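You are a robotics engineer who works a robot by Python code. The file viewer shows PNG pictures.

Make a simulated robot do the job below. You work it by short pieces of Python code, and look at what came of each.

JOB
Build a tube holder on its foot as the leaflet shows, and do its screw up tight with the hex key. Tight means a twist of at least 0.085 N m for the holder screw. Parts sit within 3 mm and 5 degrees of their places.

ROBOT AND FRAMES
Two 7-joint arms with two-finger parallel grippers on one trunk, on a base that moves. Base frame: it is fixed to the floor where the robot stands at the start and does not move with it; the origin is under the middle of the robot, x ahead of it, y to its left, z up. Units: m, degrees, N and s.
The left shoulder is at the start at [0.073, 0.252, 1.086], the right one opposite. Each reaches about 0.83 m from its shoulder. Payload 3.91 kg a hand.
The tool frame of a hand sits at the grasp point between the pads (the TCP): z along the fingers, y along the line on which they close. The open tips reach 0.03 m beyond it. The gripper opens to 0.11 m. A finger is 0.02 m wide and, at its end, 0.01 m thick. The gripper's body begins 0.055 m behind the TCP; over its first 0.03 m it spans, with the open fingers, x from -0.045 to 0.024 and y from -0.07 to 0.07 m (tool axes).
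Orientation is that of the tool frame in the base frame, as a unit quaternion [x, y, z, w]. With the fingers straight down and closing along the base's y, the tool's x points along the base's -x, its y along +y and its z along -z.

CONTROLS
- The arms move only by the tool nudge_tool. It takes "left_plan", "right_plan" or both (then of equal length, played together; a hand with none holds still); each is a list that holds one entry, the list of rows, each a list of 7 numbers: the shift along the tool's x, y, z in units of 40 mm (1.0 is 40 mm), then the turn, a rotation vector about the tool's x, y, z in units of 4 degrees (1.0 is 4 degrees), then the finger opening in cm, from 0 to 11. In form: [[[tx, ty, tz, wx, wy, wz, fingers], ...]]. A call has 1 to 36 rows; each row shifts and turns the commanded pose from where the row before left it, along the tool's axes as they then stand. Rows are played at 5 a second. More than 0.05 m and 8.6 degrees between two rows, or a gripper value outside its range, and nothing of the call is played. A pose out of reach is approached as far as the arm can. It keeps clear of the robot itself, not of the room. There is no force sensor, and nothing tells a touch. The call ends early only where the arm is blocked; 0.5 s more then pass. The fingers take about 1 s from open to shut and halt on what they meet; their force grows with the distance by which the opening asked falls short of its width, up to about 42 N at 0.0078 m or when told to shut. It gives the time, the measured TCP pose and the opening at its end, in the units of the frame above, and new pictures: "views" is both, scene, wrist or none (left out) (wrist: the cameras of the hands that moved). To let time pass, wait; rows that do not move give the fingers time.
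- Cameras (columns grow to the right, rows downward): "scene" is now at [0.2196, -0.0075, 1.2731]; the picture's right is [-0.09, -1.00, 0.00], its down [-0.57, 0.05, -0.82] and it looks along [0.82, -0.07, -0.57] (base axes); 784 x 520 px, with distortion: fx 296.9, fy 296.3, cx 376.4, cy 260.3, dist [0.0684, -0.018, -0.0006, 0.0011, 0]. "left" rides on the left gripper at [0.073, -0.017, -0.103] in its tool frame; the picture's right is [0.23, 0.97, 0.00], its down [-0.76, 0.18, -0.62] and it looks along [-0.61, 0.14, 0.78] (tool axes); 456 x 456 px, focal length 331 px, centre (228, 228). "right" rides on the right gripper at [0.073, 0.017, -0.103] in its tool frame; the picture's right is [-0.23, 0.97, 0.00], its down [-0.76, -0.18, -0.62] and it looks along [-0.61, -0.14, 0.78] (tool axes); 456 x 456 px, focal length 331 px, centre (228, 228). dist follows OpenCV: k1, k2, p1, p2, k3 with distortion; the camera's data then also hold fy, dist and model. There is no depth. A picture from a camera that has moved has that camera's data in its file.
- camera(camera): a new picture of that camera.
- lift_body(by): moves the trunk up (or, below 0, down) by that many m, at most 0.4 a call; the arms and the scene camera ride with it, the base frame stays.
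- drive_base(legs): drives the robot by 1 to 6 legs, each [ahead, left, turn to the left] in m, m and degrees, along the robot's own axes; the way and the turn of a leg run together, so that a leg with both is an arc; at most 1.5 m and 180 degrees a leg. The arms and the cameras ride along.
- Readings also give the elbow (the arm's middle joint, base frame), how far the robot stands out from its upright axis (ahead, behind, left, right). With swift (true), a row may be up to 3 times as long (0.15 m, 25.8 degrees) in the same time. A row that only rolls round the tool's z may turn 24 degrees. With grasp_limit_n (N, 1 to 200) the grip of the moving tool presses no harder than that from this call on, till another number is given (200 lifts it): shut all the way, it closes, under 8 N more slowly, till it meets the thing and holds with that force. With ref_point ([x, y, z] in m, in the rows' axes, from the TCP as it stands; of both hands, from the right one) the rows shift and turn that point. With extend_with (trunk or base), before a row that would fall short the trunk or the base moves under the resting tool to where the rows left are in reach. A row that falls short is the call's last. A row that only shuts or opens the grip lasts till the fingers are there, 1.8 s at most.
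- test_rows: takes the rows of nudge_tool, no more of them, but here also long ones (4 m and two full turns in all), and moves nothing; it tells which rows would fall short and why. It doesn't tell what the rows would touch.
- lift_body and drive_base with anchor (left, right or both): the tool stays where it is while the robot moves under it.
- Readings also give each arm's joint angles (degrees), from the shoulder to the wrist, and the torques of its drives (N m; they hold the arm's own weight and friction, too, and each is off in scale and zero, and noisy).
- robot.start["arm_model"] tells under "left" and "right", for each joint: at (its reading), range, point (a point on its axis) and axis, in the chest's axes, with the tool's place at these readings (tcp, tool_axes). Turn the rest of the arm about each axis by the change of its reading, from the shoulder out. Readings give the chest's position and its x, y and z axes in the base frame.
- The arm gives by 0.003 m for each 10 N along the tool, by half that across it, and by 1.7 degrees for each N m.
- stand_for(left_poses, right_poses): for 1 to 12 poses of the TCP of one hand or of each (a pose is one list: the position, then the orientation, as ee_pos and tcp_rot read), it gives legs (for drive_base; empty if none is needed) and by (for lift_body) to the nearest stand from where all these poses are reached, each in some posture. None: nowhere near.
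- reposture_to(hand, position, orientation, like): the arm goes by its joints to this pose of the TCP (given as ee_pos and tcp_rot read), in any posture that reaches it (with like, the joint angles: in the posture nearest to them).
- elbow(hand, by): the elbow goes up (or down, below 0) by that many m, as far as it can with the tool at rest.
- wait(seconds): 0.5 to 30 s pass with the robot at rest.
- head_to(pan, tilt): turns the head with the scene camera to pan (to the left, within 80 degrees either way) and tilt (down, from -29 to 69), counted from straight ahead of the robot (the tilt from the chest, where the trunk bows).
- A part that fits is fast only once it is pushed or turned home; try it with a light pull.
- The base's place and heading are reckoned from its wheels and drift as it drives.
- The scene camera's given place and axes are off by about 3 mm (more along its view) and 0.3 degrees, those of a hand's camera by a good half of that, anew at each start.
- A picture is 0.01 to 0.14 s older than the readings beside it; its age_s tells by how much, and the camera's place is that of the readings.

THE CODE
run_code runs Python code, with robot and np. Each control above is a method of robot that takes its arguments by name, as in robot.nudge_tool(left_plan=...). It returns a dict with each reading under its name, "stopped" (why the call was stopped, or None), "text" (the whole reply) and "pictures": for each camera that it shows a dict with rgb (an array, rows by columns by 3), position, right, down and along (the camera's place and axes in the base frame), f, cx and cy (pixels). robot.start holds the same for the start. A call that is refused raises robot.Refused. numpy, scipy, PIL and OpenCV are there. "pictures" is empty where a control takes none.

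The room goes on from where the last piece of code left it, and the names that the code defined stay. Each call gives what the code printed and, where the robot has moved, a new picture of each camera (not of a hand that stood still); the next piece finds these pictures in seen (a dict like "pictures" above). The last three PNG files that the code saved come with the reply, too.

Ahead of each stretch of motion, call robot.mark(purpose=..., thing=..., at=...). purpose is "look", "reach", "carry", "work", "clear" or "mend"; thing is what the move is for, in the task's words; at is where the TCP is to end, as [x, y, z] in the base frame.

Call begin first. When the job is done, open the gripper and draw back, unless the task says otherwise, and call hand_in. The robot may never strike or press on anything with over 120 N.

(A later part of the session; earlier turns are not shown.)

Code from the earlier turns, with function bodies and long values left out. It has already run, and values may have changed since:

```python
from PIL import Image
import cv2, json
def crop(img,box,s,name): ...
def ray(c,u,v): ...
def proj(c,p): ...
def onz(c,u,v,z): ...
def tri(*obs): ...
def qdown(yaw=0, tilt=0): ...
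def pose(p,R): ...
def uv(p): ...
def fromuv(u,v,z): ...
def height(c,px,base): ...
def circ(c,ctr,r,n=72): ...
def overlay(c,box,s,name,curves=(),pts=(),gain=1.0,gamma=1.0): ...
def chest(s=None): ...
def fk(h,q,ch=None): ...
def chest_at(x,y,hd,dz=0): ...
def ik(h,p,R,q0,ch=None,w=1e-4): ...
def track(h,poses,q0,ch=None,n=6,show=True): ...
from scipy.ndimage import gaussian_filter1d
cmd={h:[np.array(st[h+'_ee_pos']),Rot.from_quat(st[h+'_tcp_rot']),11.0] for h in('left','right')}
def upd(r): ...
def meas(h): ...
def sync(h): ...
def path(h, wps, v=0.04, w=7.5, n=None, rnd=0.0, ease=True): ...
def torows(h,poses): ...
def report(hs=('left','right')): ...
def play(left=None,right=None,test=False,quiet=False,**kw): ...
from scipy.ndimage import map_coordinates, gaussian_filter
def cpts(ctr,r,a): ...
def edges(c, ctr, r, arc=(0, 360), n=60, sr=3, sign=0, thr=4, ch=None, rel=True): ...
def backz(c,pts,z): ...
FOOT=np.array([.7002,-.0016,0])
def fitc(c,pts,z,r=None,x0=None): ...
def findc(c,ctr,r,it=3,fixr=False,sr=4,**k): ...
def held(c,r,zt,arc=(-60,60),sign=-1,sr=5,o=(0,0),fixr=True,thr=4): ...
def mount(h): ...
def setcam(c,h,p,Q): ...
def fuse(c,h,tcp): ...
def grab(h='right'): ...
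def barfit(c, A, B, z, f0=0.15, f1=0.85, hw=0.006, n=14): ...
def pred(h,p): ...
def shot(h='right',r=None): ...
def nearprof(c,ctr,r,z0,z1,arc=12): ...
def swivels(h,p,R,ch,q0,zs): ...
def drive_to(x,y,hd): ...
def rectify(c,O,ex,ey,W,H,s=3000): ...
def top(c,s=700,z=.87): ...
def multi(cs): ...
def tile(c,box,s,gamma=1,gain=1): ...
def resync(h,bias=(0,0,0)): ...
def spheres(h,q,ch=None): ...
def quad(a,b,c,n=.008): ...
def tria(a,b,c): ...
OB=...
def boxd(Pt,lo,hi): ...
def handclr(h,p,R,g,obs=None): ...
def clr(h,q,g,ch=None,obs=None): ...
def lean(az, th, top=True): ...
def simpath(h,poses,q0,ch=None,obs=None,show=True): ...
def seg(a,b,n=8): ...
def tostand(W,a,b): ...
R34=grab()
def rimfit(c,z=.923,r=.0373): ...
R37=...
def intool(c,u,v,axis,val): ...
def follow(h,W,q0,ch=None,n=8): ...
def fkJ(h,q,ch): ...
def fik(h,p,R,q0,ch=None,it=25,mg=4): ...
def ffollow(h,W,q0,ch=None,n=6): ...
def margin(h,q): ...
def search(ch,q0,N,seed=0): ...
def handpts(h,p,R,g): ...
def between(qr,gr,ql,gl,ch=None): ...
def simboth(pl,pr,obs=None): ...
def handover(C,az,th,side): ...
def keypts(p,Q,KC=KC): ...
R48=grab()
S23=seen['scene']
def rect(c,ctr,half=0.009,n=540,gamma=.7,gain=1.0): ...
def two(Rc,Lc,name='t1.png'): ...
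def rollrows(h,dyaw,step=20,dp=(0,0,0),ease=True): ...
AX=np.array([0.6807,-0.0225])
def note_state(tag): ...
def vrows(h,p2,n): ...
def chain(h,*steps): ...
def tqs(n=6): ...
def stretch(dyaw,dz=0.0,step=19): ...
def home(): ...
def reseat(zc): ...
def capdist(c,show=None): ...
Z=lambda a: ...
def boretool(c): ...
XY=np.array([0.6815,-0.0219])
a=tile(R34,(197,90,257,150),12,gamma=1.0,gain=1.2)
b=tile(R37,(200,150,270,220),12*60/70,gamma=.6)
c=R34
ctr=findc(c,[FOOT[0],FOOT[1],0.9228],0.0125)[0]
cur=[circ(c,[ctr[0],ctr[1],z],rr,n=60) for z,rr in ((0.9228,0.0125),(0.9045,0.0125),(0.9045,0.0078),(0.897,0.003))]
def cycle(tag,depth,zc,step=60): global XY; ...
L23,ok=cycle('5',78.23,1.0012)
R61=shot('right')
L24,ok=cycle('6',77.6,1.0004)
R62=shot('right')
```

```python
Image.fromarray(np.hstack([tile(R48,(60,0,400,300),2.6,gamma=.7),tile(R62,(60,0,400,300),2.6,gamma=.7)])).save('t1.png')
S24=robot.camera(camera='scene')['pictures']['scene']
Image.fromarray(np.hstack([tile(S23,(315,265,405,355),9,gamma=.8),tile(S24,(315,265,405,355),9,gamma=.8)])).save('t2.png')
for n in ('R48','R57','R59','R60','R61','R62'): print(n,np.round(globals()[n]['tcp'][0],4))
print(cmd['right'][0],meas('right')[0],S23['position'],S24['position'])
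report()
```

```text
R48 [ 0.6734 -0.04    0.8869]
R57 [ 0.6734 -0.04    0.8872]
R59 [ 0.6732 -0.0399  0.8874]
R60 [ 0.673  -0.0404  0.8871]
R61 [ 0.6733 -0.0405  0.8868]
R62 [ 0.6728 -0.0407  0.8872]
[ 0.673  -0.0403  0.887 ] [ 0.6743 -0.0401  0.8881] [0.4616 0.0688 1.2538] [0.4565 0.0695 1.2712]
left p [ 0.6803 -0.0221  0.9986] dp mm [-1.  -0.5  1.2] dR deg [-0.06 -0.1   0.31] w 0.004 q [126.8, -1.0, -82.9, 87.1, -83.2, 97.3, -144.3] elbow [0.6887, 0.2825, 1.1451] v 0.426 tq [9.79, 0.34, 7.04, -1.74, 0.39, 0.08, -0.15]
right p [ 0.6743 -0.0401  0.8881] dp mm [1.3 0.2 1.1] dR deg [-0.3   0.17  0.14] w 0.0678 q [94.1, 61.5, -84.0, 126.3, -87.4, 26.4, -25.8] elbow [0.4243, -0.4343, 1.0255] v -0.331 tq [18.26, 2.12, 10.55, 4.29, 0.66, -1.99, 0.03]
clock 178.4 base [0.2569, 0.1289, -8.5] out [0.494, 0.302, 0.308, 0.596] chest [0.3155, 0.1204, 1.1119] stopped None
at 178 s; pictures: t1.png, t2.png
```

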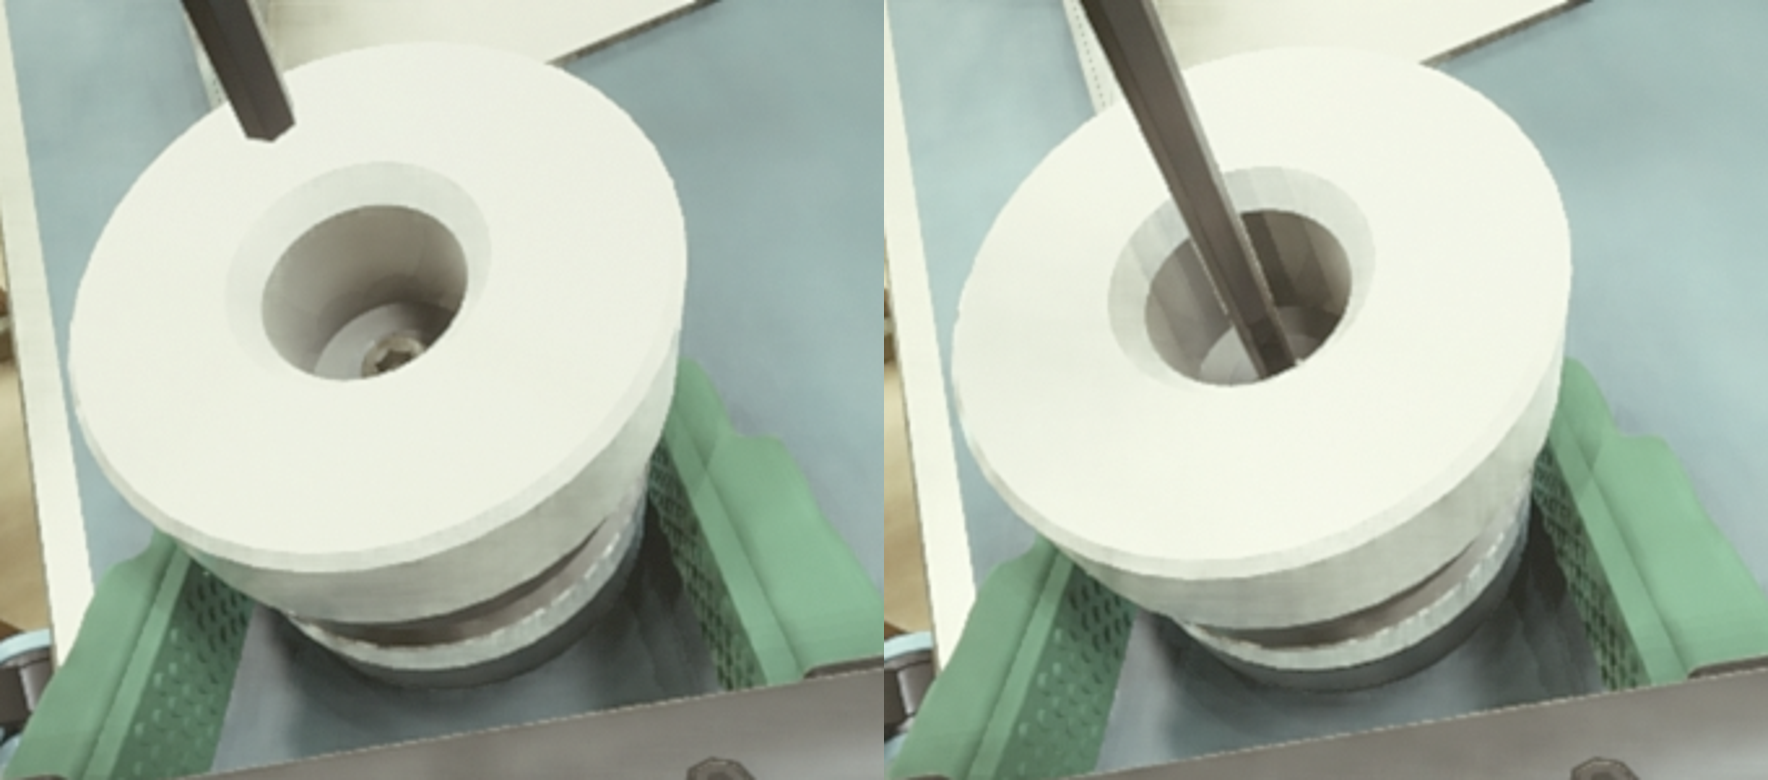

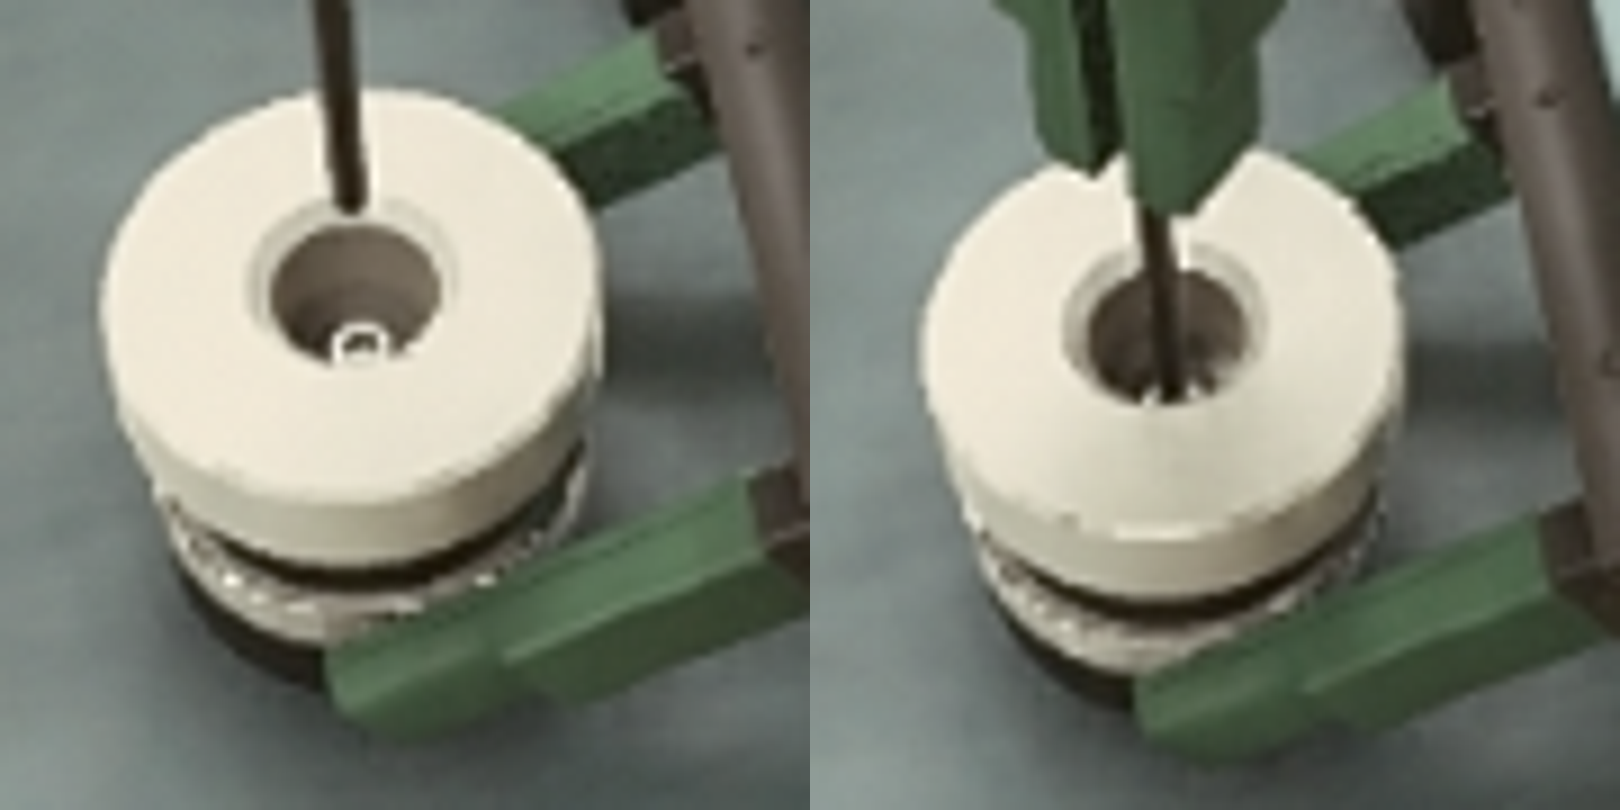

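```python
c=R62;ctr=findc(c,[AX[0],AX[1],0.9228],0.0125)[0];print(ctr)
overlay(c,(120,180,360,290),7,'t1.png',gamma=.55)
print({k:v for k,v in OB.items()})
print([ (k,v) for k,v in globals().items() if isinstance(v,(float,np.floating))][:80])
ims=[]
for n in range(0,24):
    c=globals().get('R%d'%n)
    if c is None or not isinstance(c,dict): ims.append(np.zeros((300,300,3),np.uint8));continue
    im=np.array(Image.fromarray(np.array(c['rgb'])).resize((300,300)));cv2.putText(im,str(n),(5,25),0,.8,(255,0,0),2);ims.append(im)
Image.fromarray(np.vstack([np.hstack(ims[i:i+6]) for i in range(0,24,6)])).save('t2.png')
Image.fromarray(np.hstack([np.array(globals()['R%d'%n]['rgb']) for n in (45,46,47)])).save('t3.png')
```

```text
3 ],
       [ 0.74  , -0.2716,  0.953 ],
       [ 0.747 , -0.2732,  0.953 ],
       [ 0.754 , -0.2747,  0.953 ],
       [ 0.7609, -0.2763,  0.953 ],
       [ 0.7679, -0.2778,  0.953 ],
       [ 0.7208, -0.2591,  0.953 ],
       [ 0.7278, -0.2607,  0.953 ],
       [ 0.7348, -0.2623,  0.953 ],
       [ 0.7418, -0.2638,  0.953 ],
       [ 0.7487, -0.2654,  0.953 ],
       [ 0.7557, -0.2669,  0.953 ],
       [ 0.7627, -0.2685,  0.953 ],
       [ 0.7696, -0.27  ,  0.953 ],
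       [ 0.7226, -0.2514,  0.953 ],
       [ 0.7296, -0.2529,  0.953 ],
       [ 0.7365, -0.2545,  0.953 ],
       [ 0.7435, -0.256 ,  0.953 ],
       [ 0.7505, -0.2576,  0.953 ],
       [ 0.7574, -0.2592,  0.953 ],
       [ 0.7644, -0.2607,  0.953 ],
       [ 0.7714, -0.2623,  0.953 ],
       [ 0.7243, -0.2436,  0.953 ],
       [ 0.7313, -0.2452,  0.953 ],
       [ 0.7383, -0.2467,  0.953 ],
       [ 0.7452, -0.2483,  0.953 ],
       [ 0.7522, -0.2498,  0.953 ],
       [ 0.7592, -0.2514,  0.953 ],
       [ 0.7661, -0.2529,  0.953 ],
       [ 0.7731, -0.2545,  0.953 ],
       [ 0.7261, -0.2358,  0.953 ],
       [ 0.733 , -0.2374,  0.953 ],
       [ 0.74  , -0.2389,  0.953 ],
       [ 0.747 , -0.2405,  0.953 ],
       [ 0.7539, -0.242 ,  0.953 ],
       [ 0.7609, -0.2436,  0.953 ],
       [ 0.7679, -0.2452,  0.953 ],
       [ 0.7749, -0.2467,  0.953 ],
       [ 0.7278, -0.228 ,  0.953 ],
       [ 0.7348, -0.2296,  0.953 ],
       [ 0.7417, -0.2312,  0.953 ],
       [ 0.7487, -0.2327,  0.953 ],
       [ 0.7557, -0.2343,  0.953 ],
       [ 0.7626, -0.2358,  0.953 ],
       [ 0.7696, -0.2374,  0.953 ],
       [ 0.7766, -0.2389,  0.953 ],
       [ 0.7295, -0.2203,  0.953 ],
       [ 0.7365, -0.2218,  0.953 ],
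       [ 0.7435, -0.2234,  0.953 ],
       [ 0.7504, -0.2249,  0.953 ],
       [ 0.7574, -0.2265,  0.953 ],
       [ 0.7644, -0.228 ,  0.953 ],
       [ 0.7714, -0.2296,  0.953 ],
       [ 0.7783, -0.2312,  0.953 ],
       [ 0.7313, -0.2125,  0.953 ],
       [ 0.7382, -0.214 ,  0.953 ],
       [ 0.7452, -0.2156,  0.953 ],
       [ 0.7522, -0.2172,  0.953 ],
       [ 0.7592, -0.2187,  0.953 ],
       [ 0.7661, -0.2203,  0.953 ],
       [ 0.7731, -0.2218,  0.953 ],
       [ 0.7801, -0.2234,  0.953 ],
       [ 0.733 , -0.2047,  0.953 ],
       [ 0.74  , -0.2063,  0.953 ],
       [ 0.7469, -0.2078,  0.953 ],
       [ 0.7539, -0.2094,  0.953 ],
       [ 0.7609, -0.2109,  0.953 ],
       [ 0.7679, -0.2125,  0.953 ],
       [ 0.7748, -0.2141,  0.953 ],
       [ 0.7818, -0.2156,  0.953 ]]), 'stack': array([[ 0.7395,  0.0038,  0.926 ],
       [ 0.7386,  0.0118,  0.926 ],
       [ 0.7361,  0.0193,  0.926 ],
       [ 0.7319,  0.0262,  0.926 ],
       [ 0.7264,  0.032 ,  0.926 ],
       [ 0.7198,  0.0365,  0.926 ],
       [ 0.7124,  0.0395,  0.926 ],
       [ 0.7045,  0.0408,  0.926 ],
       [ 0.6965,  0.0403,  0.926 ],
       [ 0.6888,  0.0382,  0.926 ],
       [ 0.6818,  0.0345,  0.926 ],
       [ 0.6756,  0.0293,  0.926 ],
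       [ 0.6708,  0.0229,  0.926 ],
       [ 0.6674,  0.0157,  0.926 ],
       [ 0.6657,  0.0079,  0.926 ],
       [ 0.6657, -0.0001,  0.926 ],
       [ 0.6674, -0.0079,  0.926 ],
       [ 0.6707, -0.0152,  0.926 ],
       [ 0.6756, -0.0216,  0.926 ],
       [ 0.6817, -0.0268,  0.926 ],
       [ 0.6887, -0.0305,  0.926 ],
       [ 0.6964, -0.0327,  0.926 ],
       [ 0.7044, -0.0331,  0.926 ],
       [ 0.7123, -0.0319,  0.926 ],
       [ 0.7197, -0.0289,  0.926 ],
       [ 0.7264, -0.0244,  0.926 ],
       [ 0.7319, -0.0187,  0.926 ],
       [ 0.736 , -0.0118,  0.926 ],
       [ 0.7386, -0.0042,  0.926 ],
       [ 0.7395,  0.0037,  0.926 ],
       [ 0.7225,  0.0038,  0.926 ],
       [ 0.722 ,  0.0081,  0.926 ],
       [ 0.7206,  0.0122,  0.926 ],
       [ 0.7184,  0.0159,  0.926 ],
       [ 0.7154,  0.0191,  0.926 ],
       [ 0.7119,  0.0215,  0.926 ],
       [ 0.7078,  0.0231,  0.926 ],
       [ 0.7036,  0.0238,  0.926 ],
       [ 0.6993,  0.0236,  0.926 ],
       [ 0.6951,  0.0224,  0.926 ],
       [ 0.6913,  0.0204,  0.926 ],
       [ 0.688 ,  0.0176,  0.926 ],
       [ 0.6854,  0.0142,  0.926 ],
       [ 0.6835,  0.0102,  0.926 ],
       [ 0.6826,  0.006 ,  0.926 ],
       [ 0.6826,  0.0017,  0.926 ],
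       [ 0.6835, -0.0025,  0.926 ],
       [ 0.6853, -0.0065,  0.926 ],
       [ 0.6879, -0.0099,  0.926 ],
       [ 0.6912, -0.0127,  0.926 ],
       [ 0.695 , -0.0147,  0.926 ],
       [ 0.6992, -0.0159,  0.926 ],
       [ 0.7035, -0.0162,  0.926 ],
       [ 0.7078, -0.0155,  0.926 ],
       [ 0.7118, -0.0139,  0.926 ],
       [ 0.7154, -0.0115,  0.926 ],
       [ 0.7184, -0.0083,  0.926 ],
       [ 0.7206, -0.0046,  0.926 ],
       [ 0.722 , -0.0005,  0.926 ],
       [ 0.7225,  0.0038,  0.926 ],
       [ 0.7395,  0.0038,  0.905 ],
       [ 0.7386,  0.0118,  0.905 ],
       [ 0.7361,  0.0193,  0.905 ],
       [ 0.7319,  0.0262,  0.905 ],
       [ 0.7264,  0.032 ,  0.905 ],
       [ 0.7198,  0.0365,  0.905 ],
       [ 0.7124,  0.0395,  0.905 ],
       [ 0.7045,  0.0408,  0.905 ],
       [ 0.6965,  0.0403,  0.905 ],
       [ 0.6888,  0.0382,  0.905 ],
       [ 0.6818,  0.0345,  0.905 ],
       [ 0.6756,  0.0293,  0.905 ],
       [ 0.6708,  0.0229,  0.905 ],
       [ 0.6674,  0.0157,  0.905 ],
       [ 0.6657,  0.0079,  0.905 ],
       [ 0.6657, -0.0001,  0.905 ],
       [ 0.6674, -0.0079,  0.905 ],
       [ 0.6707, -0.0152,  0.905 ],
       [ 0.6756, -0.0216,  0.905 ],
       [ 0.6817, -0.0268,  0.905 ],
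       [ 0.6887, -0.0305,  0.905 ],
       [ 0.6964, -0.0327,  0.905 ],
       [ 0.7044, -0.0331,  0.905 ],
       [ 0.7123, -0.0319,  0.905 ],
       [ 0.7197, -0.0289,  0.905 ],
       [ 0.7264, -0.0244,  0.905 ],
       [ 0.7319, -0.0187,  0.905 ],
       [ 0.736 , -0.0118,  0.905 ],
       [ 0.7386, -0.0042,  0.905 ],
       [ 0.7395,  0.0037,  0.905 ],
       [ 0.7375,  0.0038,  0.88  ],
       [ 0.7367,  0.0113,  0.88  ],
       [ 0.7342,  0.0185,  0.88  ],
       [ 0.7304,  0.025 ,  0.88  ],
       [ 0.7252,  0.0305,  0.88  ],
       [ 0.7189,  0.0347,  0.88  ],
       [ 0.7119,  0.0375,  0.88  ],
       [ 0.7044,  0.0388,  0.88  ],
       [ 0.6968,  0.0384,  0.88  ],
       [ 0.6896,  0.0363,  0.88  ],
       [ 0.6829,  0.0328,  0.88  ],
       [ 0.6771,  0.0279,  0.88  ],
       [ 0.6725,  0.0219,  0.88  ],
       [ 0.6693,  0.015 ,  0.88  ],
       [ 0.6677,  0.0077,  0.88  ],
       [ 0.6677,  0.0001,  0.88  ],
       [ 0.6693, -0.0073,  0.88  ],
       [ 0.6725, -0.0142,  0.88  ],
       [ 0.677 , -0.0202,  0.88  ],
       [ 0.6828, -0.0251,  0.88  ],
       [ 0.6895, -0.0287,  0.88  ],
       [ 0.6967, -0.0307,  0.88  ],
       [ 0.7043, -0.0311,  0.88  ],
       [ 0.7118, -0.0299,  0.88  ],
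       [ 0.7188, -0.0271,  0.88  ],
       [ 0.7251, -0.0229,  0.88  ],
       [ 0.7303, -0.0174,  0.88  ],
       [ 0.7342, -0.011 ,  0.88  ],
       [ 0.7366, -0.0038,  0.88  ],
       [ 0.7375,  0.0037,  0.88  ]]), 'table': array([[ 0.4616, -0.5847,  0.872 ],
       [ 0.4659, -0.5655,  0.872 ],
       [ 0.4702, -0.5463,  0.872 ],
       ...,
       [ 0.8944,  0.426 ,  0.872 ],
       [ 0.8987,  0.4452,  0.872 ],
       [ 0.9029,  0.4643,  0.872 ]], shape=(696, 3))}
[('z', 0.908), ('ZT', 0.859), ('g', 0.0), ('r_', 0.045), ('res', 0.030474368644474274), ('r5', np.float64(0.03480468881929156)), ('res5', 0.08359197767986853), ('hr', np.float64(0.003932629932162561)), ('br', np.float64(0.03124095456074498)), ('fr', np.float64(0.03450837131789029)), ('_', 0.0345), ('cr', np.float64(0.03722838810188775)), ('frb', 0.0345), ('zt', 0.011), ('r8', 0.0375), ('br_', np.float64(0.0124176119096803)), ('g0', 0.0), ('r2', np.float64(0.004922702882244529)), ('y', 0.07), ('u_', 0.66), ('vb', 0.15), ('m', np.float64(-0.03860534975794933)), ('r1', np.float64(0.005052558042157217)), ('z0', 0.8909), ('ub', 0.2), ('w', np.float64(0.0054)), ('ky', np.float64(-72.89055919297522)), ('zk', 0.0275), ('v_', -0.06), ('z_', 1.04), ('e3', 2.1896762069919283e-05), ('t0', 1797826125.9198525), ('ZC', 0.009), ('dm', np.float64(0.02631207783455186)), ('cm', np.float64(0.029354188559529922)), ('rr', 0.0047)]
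at 178 s; pictures: t1.png, t2.png, t3.png
```

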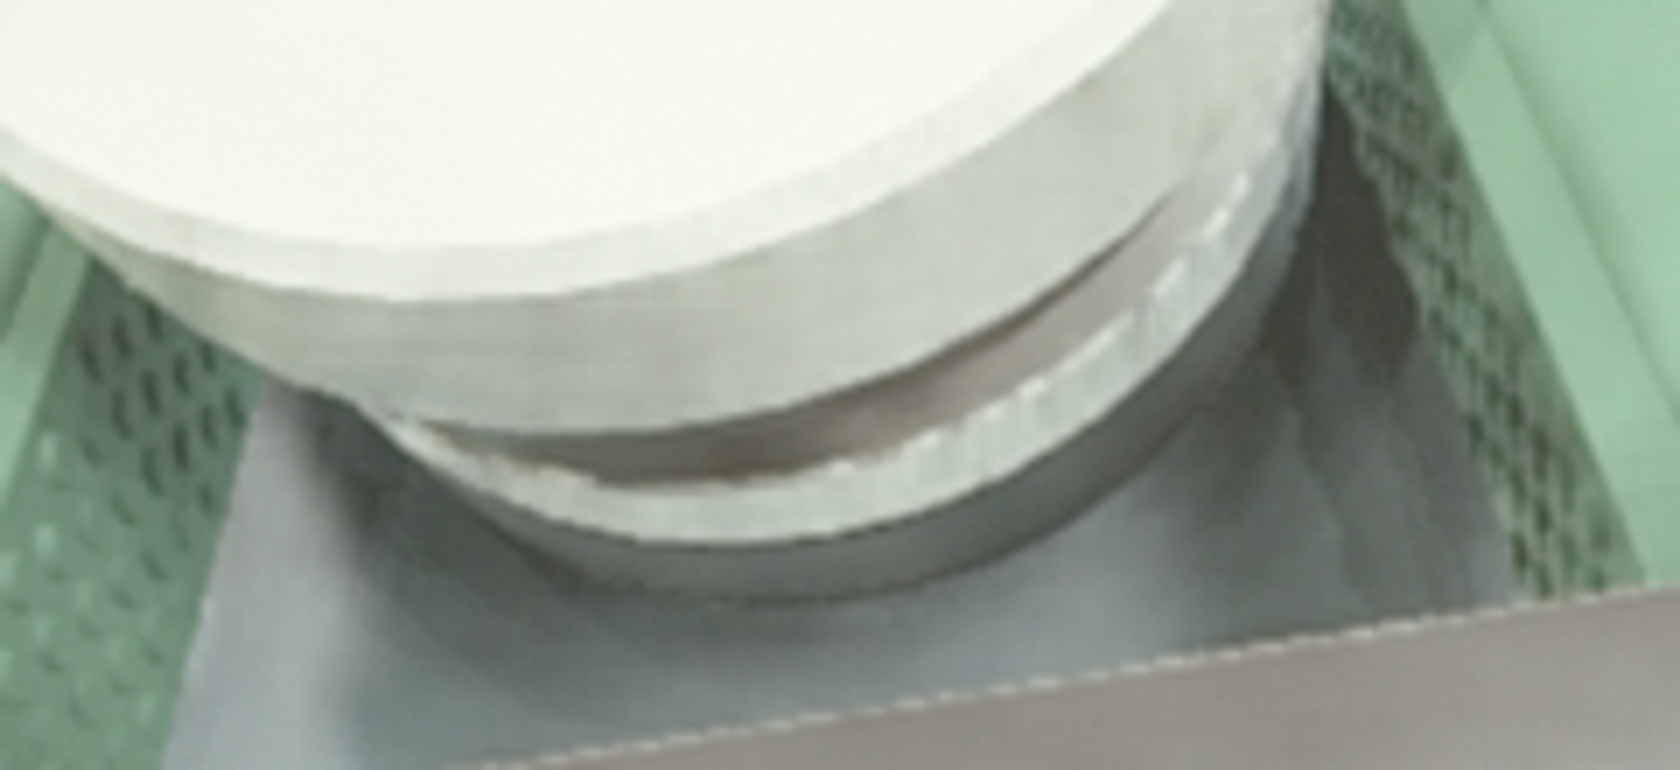

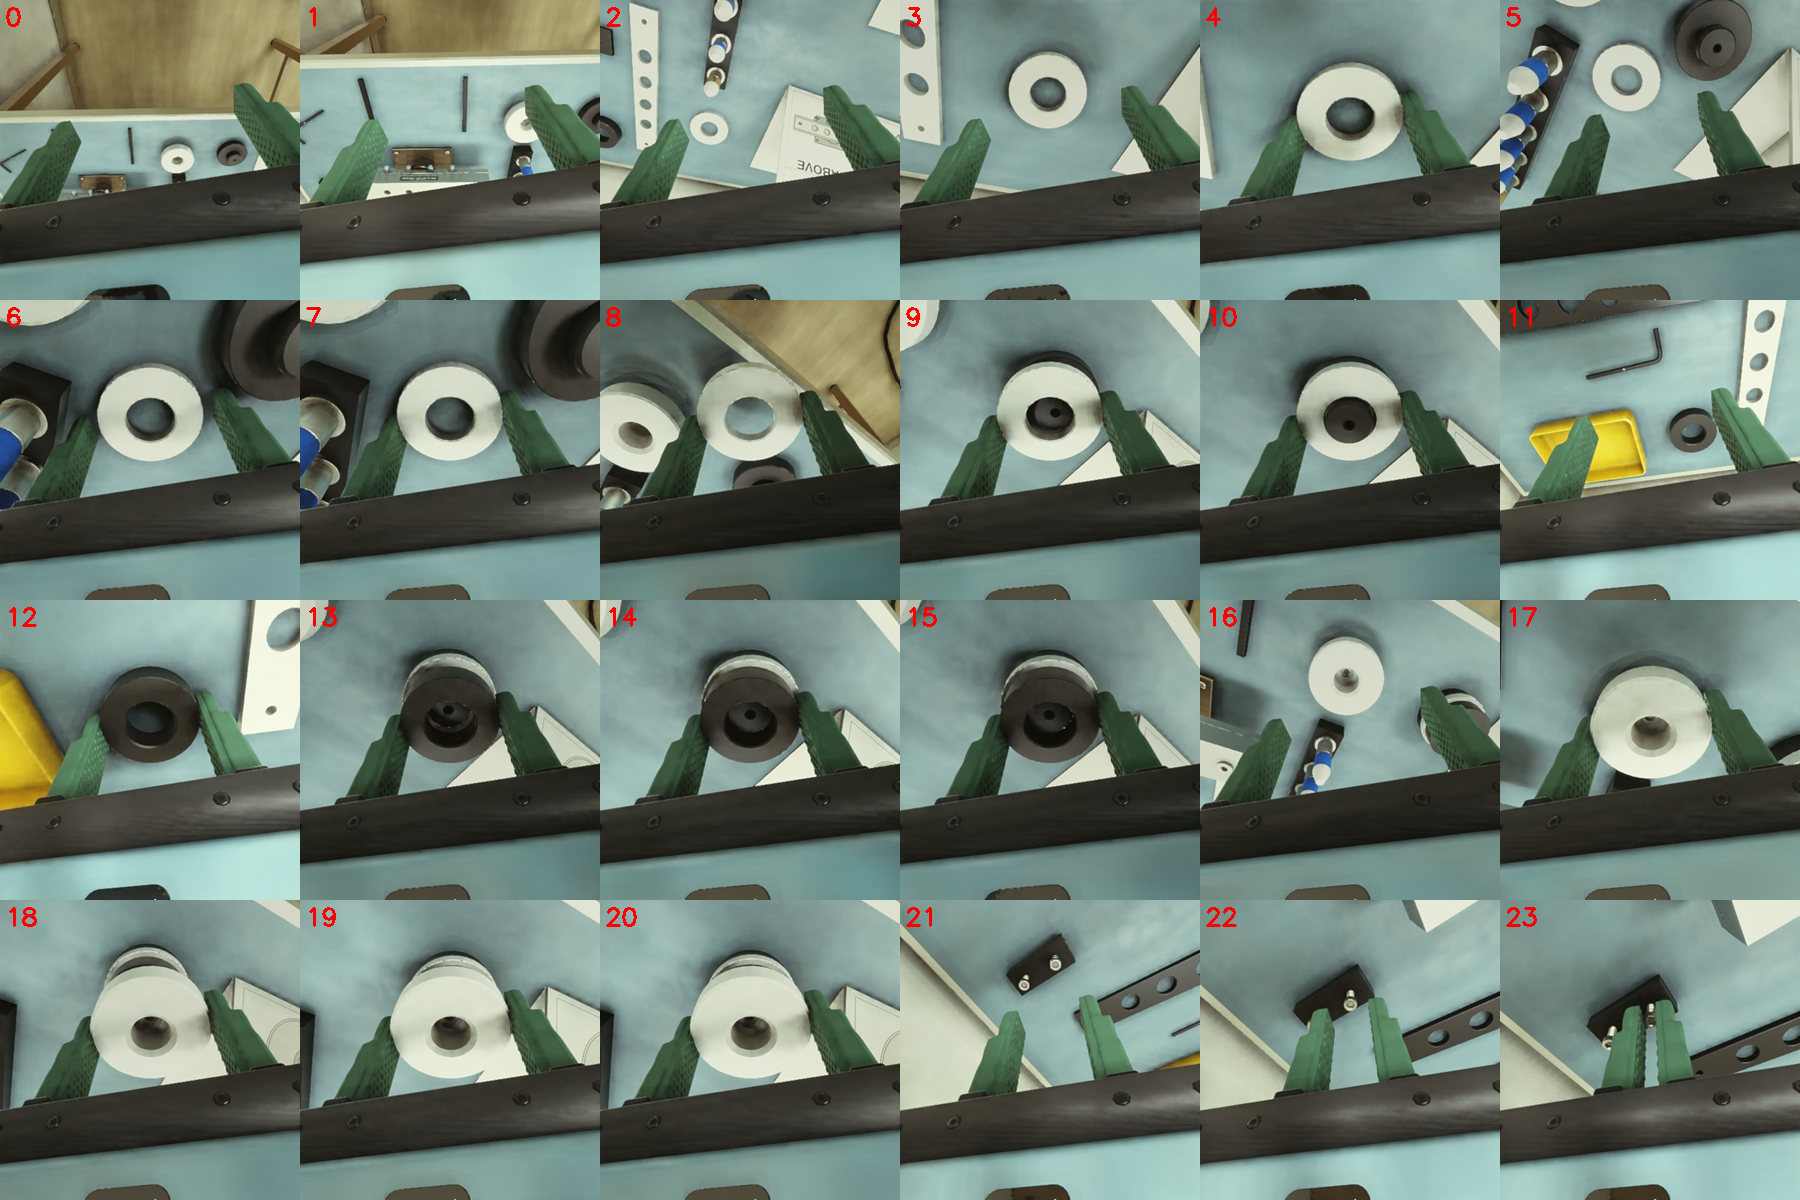

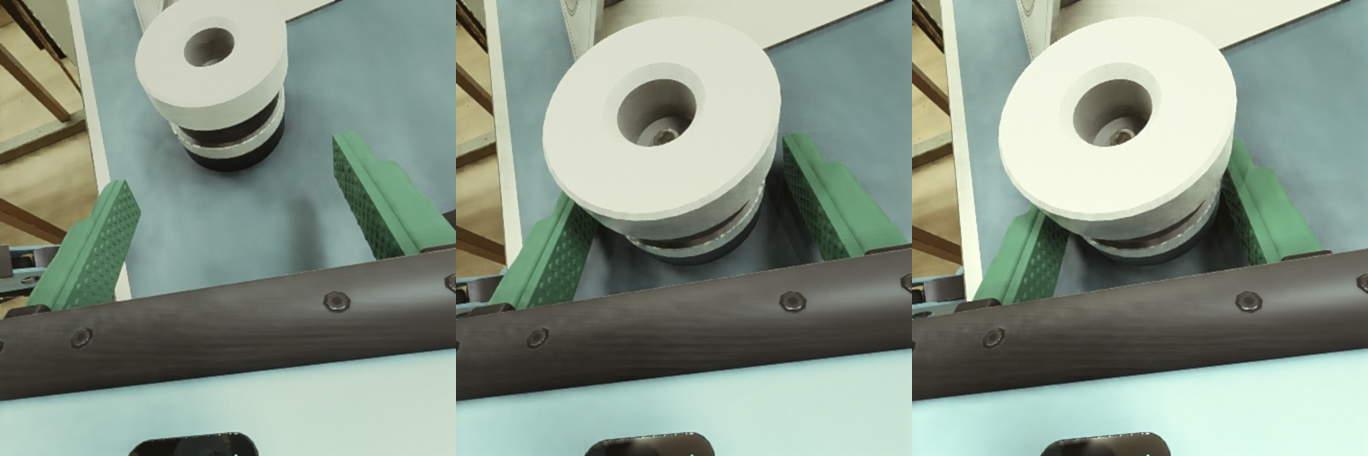

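```python
import matplotlib
names=['R48','R51','R52','R54','R55','R56','R59','R60','R61','R62']
def prof(c,x0=228,x1=236):
    im=np.asarray(c['rgb'],float).mean(2)
    ys=np.arange(225,280,.1)
    # follow the local slope of the arcs
    return ys,np.mean([map_coordinates(im,[ys-0.10*(x-232),np.full_like(ys,x)],order=3) for x in range(x0,x1+1)],0)
for n in names:
    c=globals()[n];ys,p=prof(c);g=np.gradient(gaussian_filter1d(p,4),ys)
    def pk(a,b,s): 
        m=(ys>a)&(ys<b);return ys[m][np.argmax(s*g[m])]
    print(n,'cap bottom %.1f ring top %.1f ring bottom %.1f foot bottom %.1f'%(pk(235,244,-1),pk(244,252,1),pk(252,260,-1),pk(262,270,1)), 'bore',np.round(proj(c,findc(c,[AX[0],AX[1],0.9228],0.0125)[0])[0],2))
def hp(c,box,s):
    im=np.asarray(c['rgb'],float).mean(2);im=gaussian_filter(im,.7);d=im/(gaussian_filter(im,(0.01,6))+1)
    x0,y0,x1,y1=box;d=np.clip(128+(d[y0:y1,x0:x1]-1)*1500,0,255).astype(np.uint8)
    return np.array(Image.fromarray(d).resize(((x1-x0)*s,(y1-y0)*s),Image.BICUBIC))
Image.fromarray(np.vstack([np.hstack([tile(globals()[n],(170,215,310,275),6,gamma=.5) for n in pr]) for pr in (('R48','R52'),('R55','R56'),('R59','R60'),('R61','R62'))])).save('t1.png')
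```

```text
Traceback (most recent call last):
  File "code132", line 1, in <module>
    import matplotlib
ModuleNotFoundError: No module named 'matplotlib'
at 178 s; pictures: none, as the robot has not moved
```

```python
names=['R48','R51','R52','R54','R55','R56','R59','R60','R61','R62']
def prof(c,x0=228,x1=236):
    im=np.asarray(c['rgb'],float).mean(2)
    ys=np.arange(225,280,.1)
    return ys,np.mean([map_coordinates(im,[ys-0.10*(x-232),np.full_like(ys,x)],order=3) for x in range(x0,x1+1)],0)
def layers(n,c):
    ys,p=prof(c);g=np.gradient(gaussian_filter1d(p,4),ys)
    def pk(a,b,s): 
        m=(ys>a)&(ys<b);return ys[m][np.argmax(s*g[m])]
    print(n,'cap bottom %.1f ring top %.1f ring bottom %.1f foot bottom %.1f'%(pk(235,244,-1),pk(244,252,1),pk(252,260,-1),pk(262,270,1)), 'bore',np.round(proj(c,findc(c,[AX[0],AX[1],0.9228],0.0125)[0])[0],2))
for n in names: layers(n,globals()[n])
Image.fromarray(np.vstack([np.hstack([tile(globals()[n],(170,215,310,275),6,gamma=.5) for n in pr]) for pr in (('R48','R52'),('R55','R56'),('R59','R60'),('R61','R62'))])).save('t1.png')
```

```text
R48 cap bottom 235.1 ring top 247.2 ring bottom 256.3 foot bottom 264.9 bore [198.89 110.68]
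R51 cap bottom 235.1 ring top 247.1 ring bottom 256.3 foot bottom 264.1 bore [198.9 110.7]
R52 cap bottom 235.1 ring top 247.1 ring bottom 256.2 foot bottom 265.5 bore [198.92 110.76]
R54 cap bottom 235.3 ring top 247.1 ring bottom 256.4 foot bottom 267.0 bore [198.86 110.99]
R55 cap bottom 235.6 ring top 247.1 ring bottom 256.4 foot bottom 266.9 bore [198.45 111.33]
R56 cap bottom 237.3 ring top 247.1 ring bottom 256.4 foot bottom 266.8 bore [198.88 112.59]
R59 cap bottom 237.3 ring top 247.1 ring bottom 256.4 foot bottom 266.9 bore [198.87 112.6 ]
R60 cap bottom 237.3 ring top 247.1 ring bottom 256.4 foot bottom 266.9 bore [198.85 112.57]
R61 cap bottom 237.3 ring top 247.1 ring bottom 256.4 foot bottom 266.7 bore [198.93 112.61]
R62 cap bottom 237.3 ring top 247.2 ring bottom 256.3 foot bottom 266.3 bore [198.74 112.63]
at 178 s; pictures: t1.png
```

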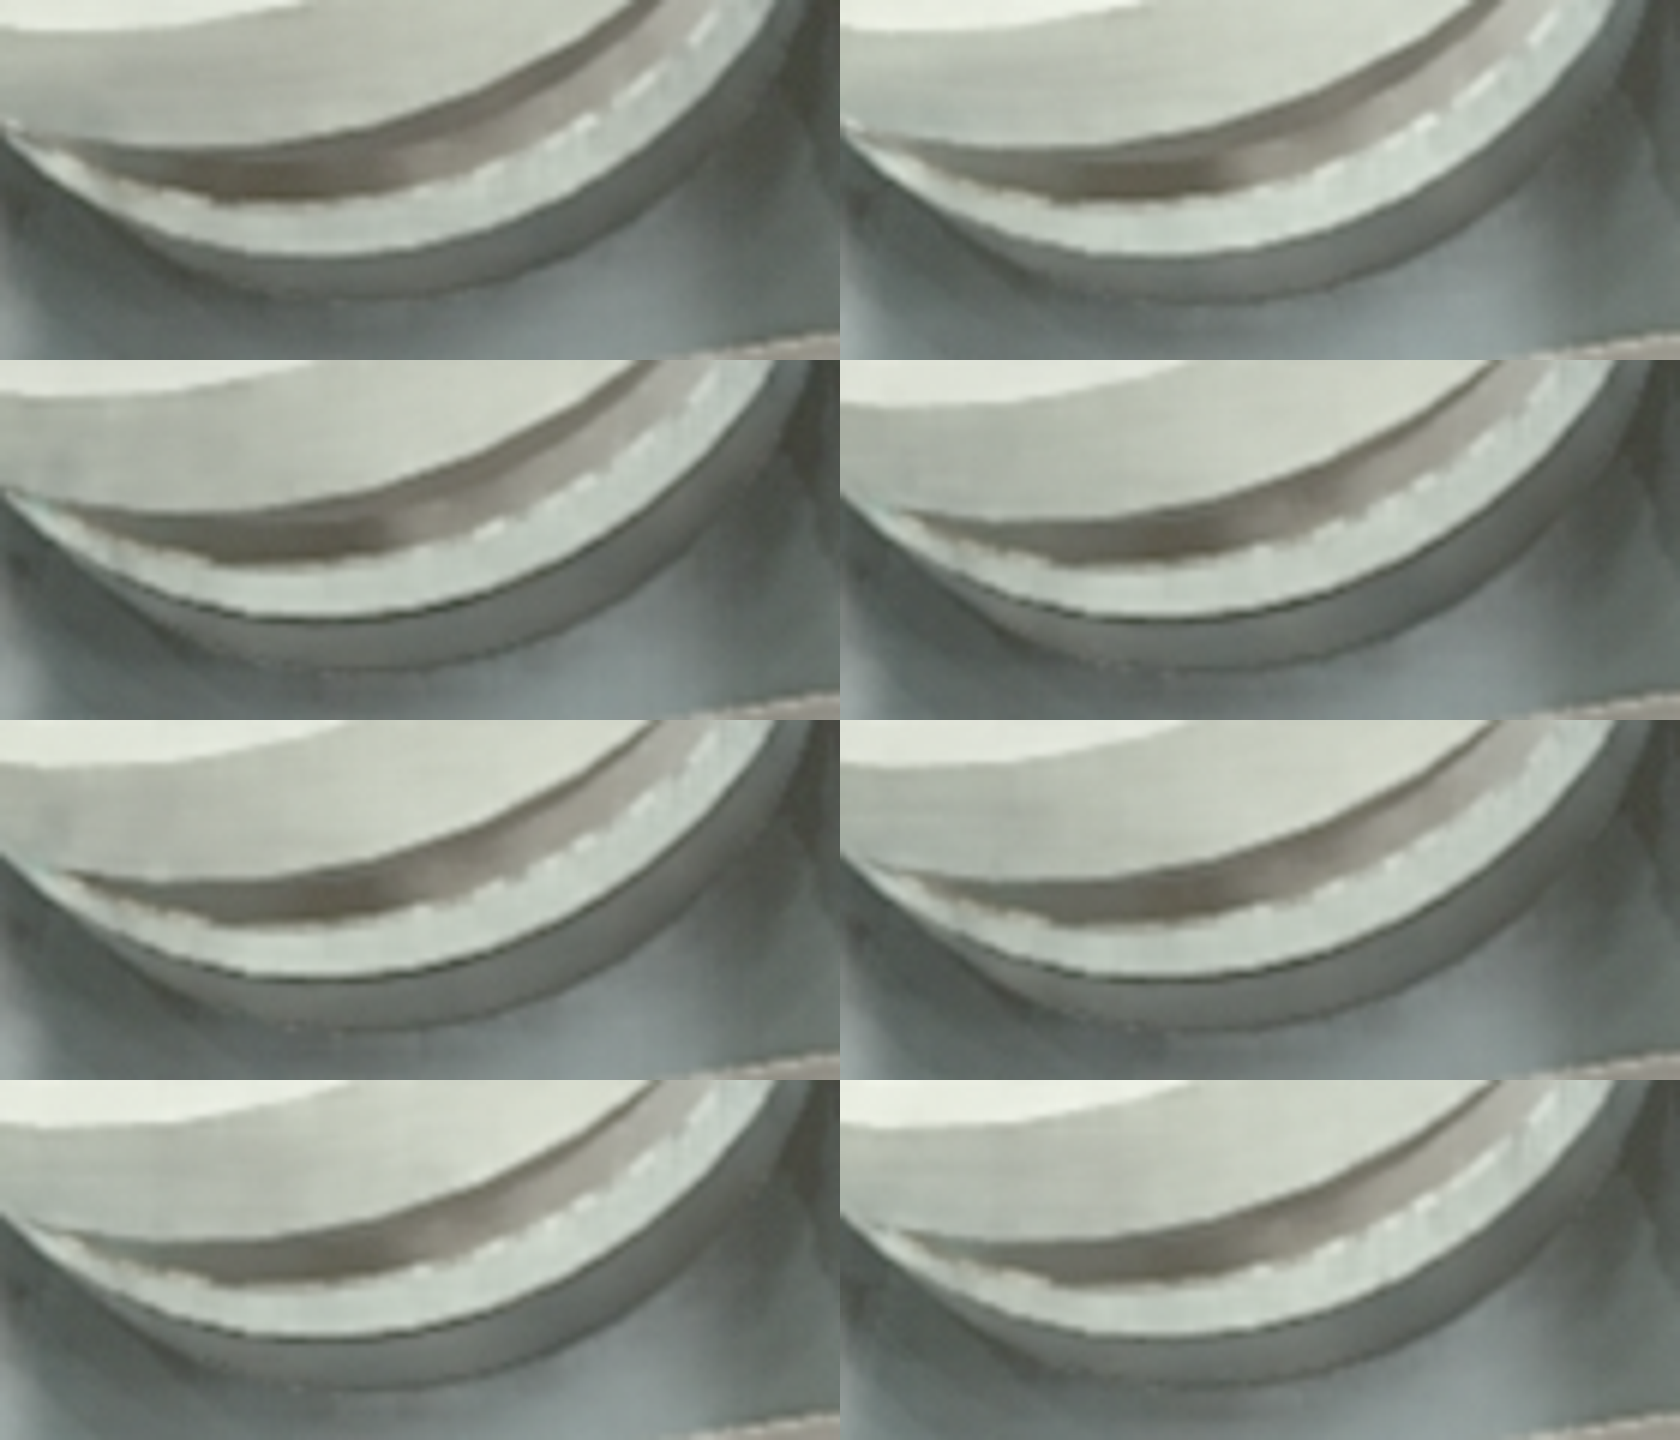

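```python
pl=chain('left',lambda:vrows('left',[*XY,0.9995+0.0080],2),lambda:rollrows('left',300,step=23))
pr=[tuple(cmd['right'])]*2+vrows('right',cmd['right'][0]+[0,0,-0.004],5)
robot.mark(purpose='work',thing='holder screw (roll the hex key back; press the stack down on its foot)',at=[float(x) for x in pl[-1][0]])
play(left=pl,right=pr)
L25=note_state('back 7');print(np.round(boretool(L25),2))
R63=shot('right');layers('R63',R63);print(R63['tcp'][0]);two(R63,L25)
Image.fromarray(np.hstack([tile(c,(170,215,310,275),6,gamma=.5) for c in (R62,R63)])).save('t2.png')
```

```text
left p [ 0.681  -0.0237  1.0067] dp mm [-0.3 -2.1 -0.8] dR deg [0.45 0.38 0.25] w 0.004 q [145.0, -2.2, -102.8, 86.3, -62.8, 79.4, 149.5] elbow [0.6615, 0.2804, 1.2431] v 0.418 tq [11.94, 3.74, 8.6, -4.2, -0.24, -0.02, -0.16]
right p [ 0.6741 -0.0401  0.8879] dp mm [1.1 0.2 4.9] dR deg [ 0.06 -0.09  0.12] w 0.0678 q [93.4, 61.5, -84.0, 126.0, -86.9, 25.9, -26.8] elbow [0.4196, -0.4324, 1.0263] v -0.331 tq [12.6, 3.37, 5.4, 3.92, 0.27, 0.13, -0.1]
clock 182.2 base [0.2569, 0.129, -8.5] out [0.496, 0.302, 0.309, 0.596] chest [0.3151, 0.1211, 1.1142] stopped None
back 7 tcp [ 0.6806 -0.0234  1.0063] cmd [ 0.6813 -0.0216  1.0075] yaw -121.9 J7 149.5 tq [11.94, 3.74, 8.6, -4.2, -0.24, -0.02, -0.16] w 0.004 | R tq [12.6, 3.37, 5.4, 3.92, 0.27, 0.13, -0.1] w 0.0678
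[ 2.09  2.52 85.36]
R63 cap bottom 236.7 ring top 246.9 ring bottom 256.3 foot bottom 266.6 bore [198.75 112.21]
[ 0.6733 -0.0405  0.887 ]
at 182 s; pictures: scene, left, t1.png, t2.png
```

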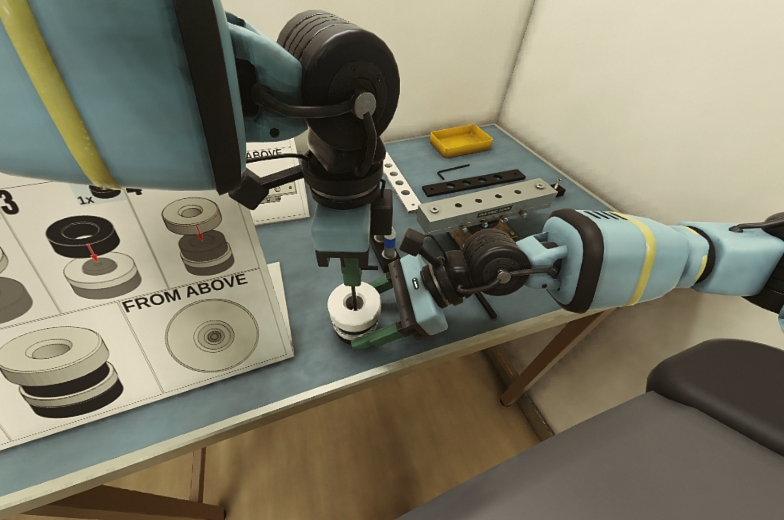

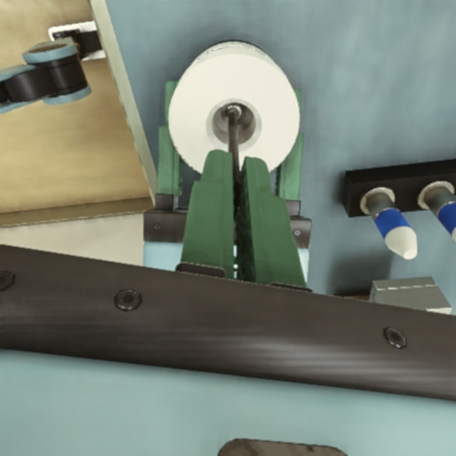

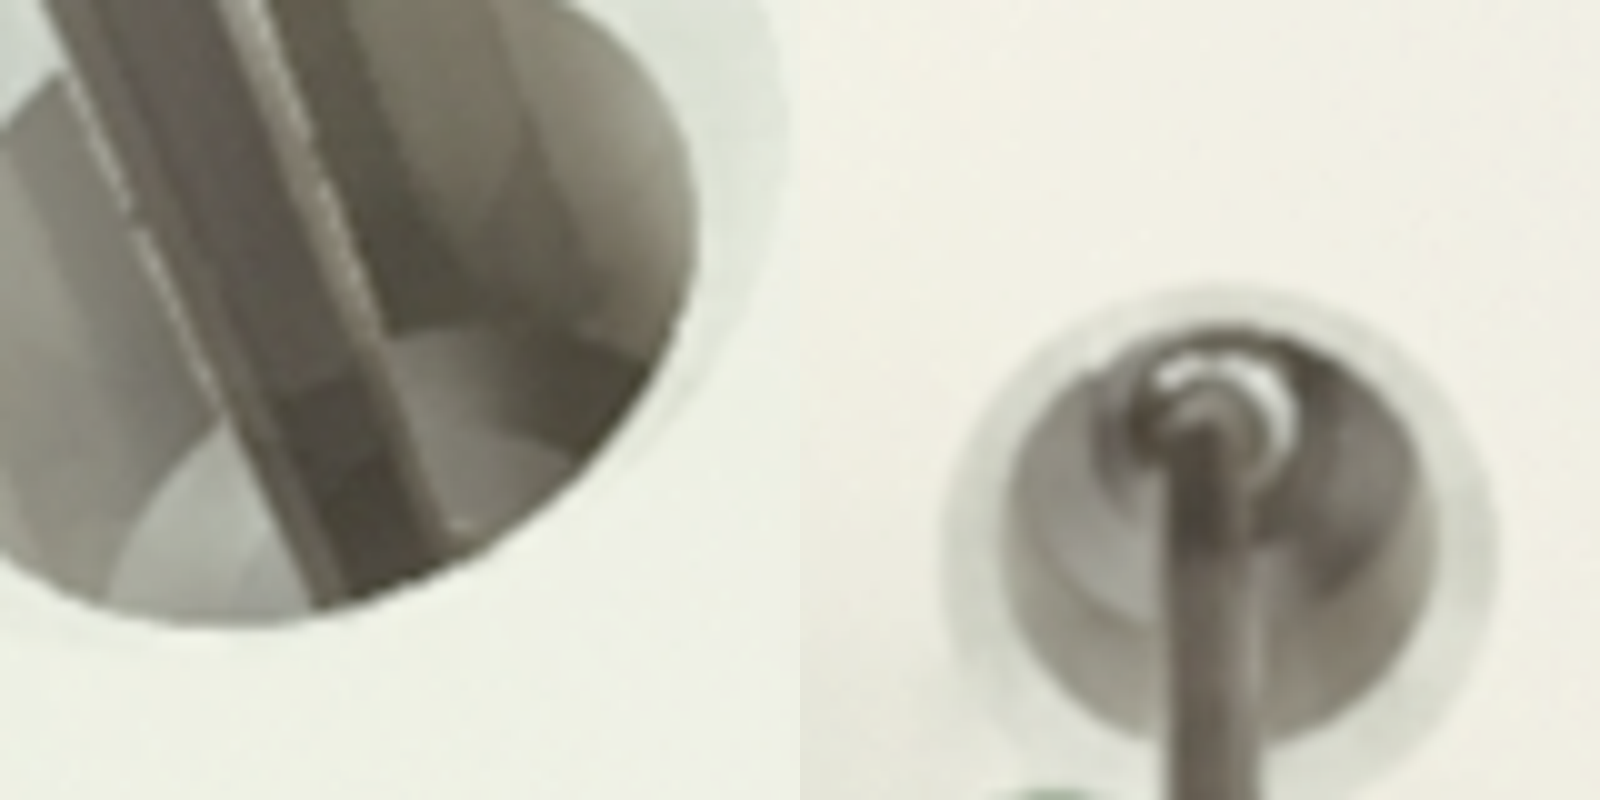

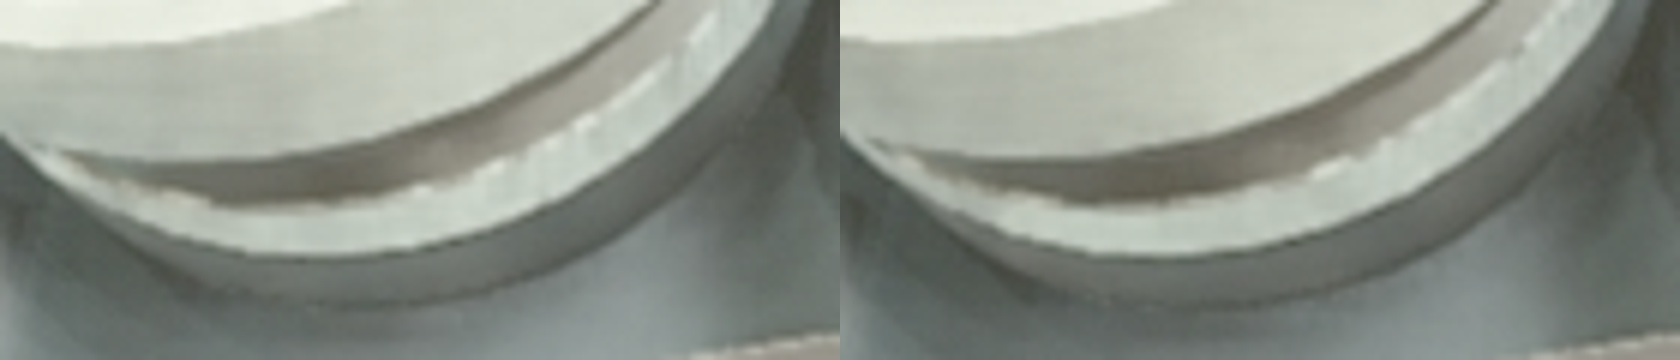

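```python
XY=XY+np.array([0.0005,-0.0001]);zc=0.9995
robot.mark(purpose='work',thing='holder screw (seat the hex key and do it up)',at=[float(XY[0]),float(XY[1]),zc])
play(left=chain('left',lambda:vrows('left',[*XY,zc+0.0065],1),lambda:vrows('left',[*XY,zc-0.003],3)),quiet=True)
c=note_state('seated 7');b=boretool(c);print('  bore',np.round(b,2))
if b[2]<78.9:
    for k in range(4):
        play(left=stretch(-30,step=15),quiet=True)
        c=note_state('stroke 7.%d'%k);print('  bore',np.round(boretool(c),2))
        if home(): print('HOME');break
L26=c;R64=shot('right');layers('R64',R64);two(R64,L26)
Image.fromarray(np.hstack([tile(c,(170,215,310,275),6,gamma=.5) for c in (R63,R64)])).save('t2.png')
```

```text
seated 7 tcp [ 0.6803 -0.0212  0.9996] cmd [ 0.6818 -0.0217  0.9965] yaw -121.9 J7 149.9 tq [8.74, 1.99, 5.31, -2.97, 0.03, 0.12, -0.14] w 0.004 | R tq [12.14, 2.78, 4.67, 3.41, 0.28, 0.24, -0.09] w 0.0678
  bore [ 1.72  1.58 77.58]
stroke 7.0 tcp [ 0.6809 -0.022   0.999 ] cmd [ 0.6818 -0.0217  0.9965] yaw -151.4 J7 121.6 tq [9.58, 2.28, 6.17, -3.44, -0.58, -0.1, -0.2] w 0.004 | R tq [12.45, 2.69, 5.3, 3.76, 0.24, 0.15, -0.12] w 0.0678
  bore [ 1.82  1.01 77.25]
stroke 7.1 tcp [ 0.6804 -0.021   0.9996] cmd [ 0.6818 -0.0217  0.9965] yaw 178.4 J7 92.9 tq [9.96, 1.84, 6.36, -3.29, -0.65, -0.09, -0.23] w 0.004 | R tq [12.51, 2.81, 5.27, 3.47, 0.36, 0.26, -0.24] w 0.0678
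  bore [ 1.76  1.18 77.39]
stroke 7.2 tcp [ 0.6806 -0.0212  0.9994] cmd [ 0.6818 -0.0217  0.9965] yaw 148.5 J7 63.5 tq [10.43, 2.24, 7.61, -2.96, -0.56, -0.27, -0.25] w 0.004 | R tq [12.93, 3.16, 5.5, 3.66, 0.18, 0.11, -0.13] w 0.0678
  bore [ 1.42  1.29 77.76]
HOME
R64 cap bottom 236.5 ring top 246.9 ring bottom 256.2 foot bottom 266.6 bore [198.86 112.14]
at 187 s; pictures: scene, left, t1.png, t2.png
```

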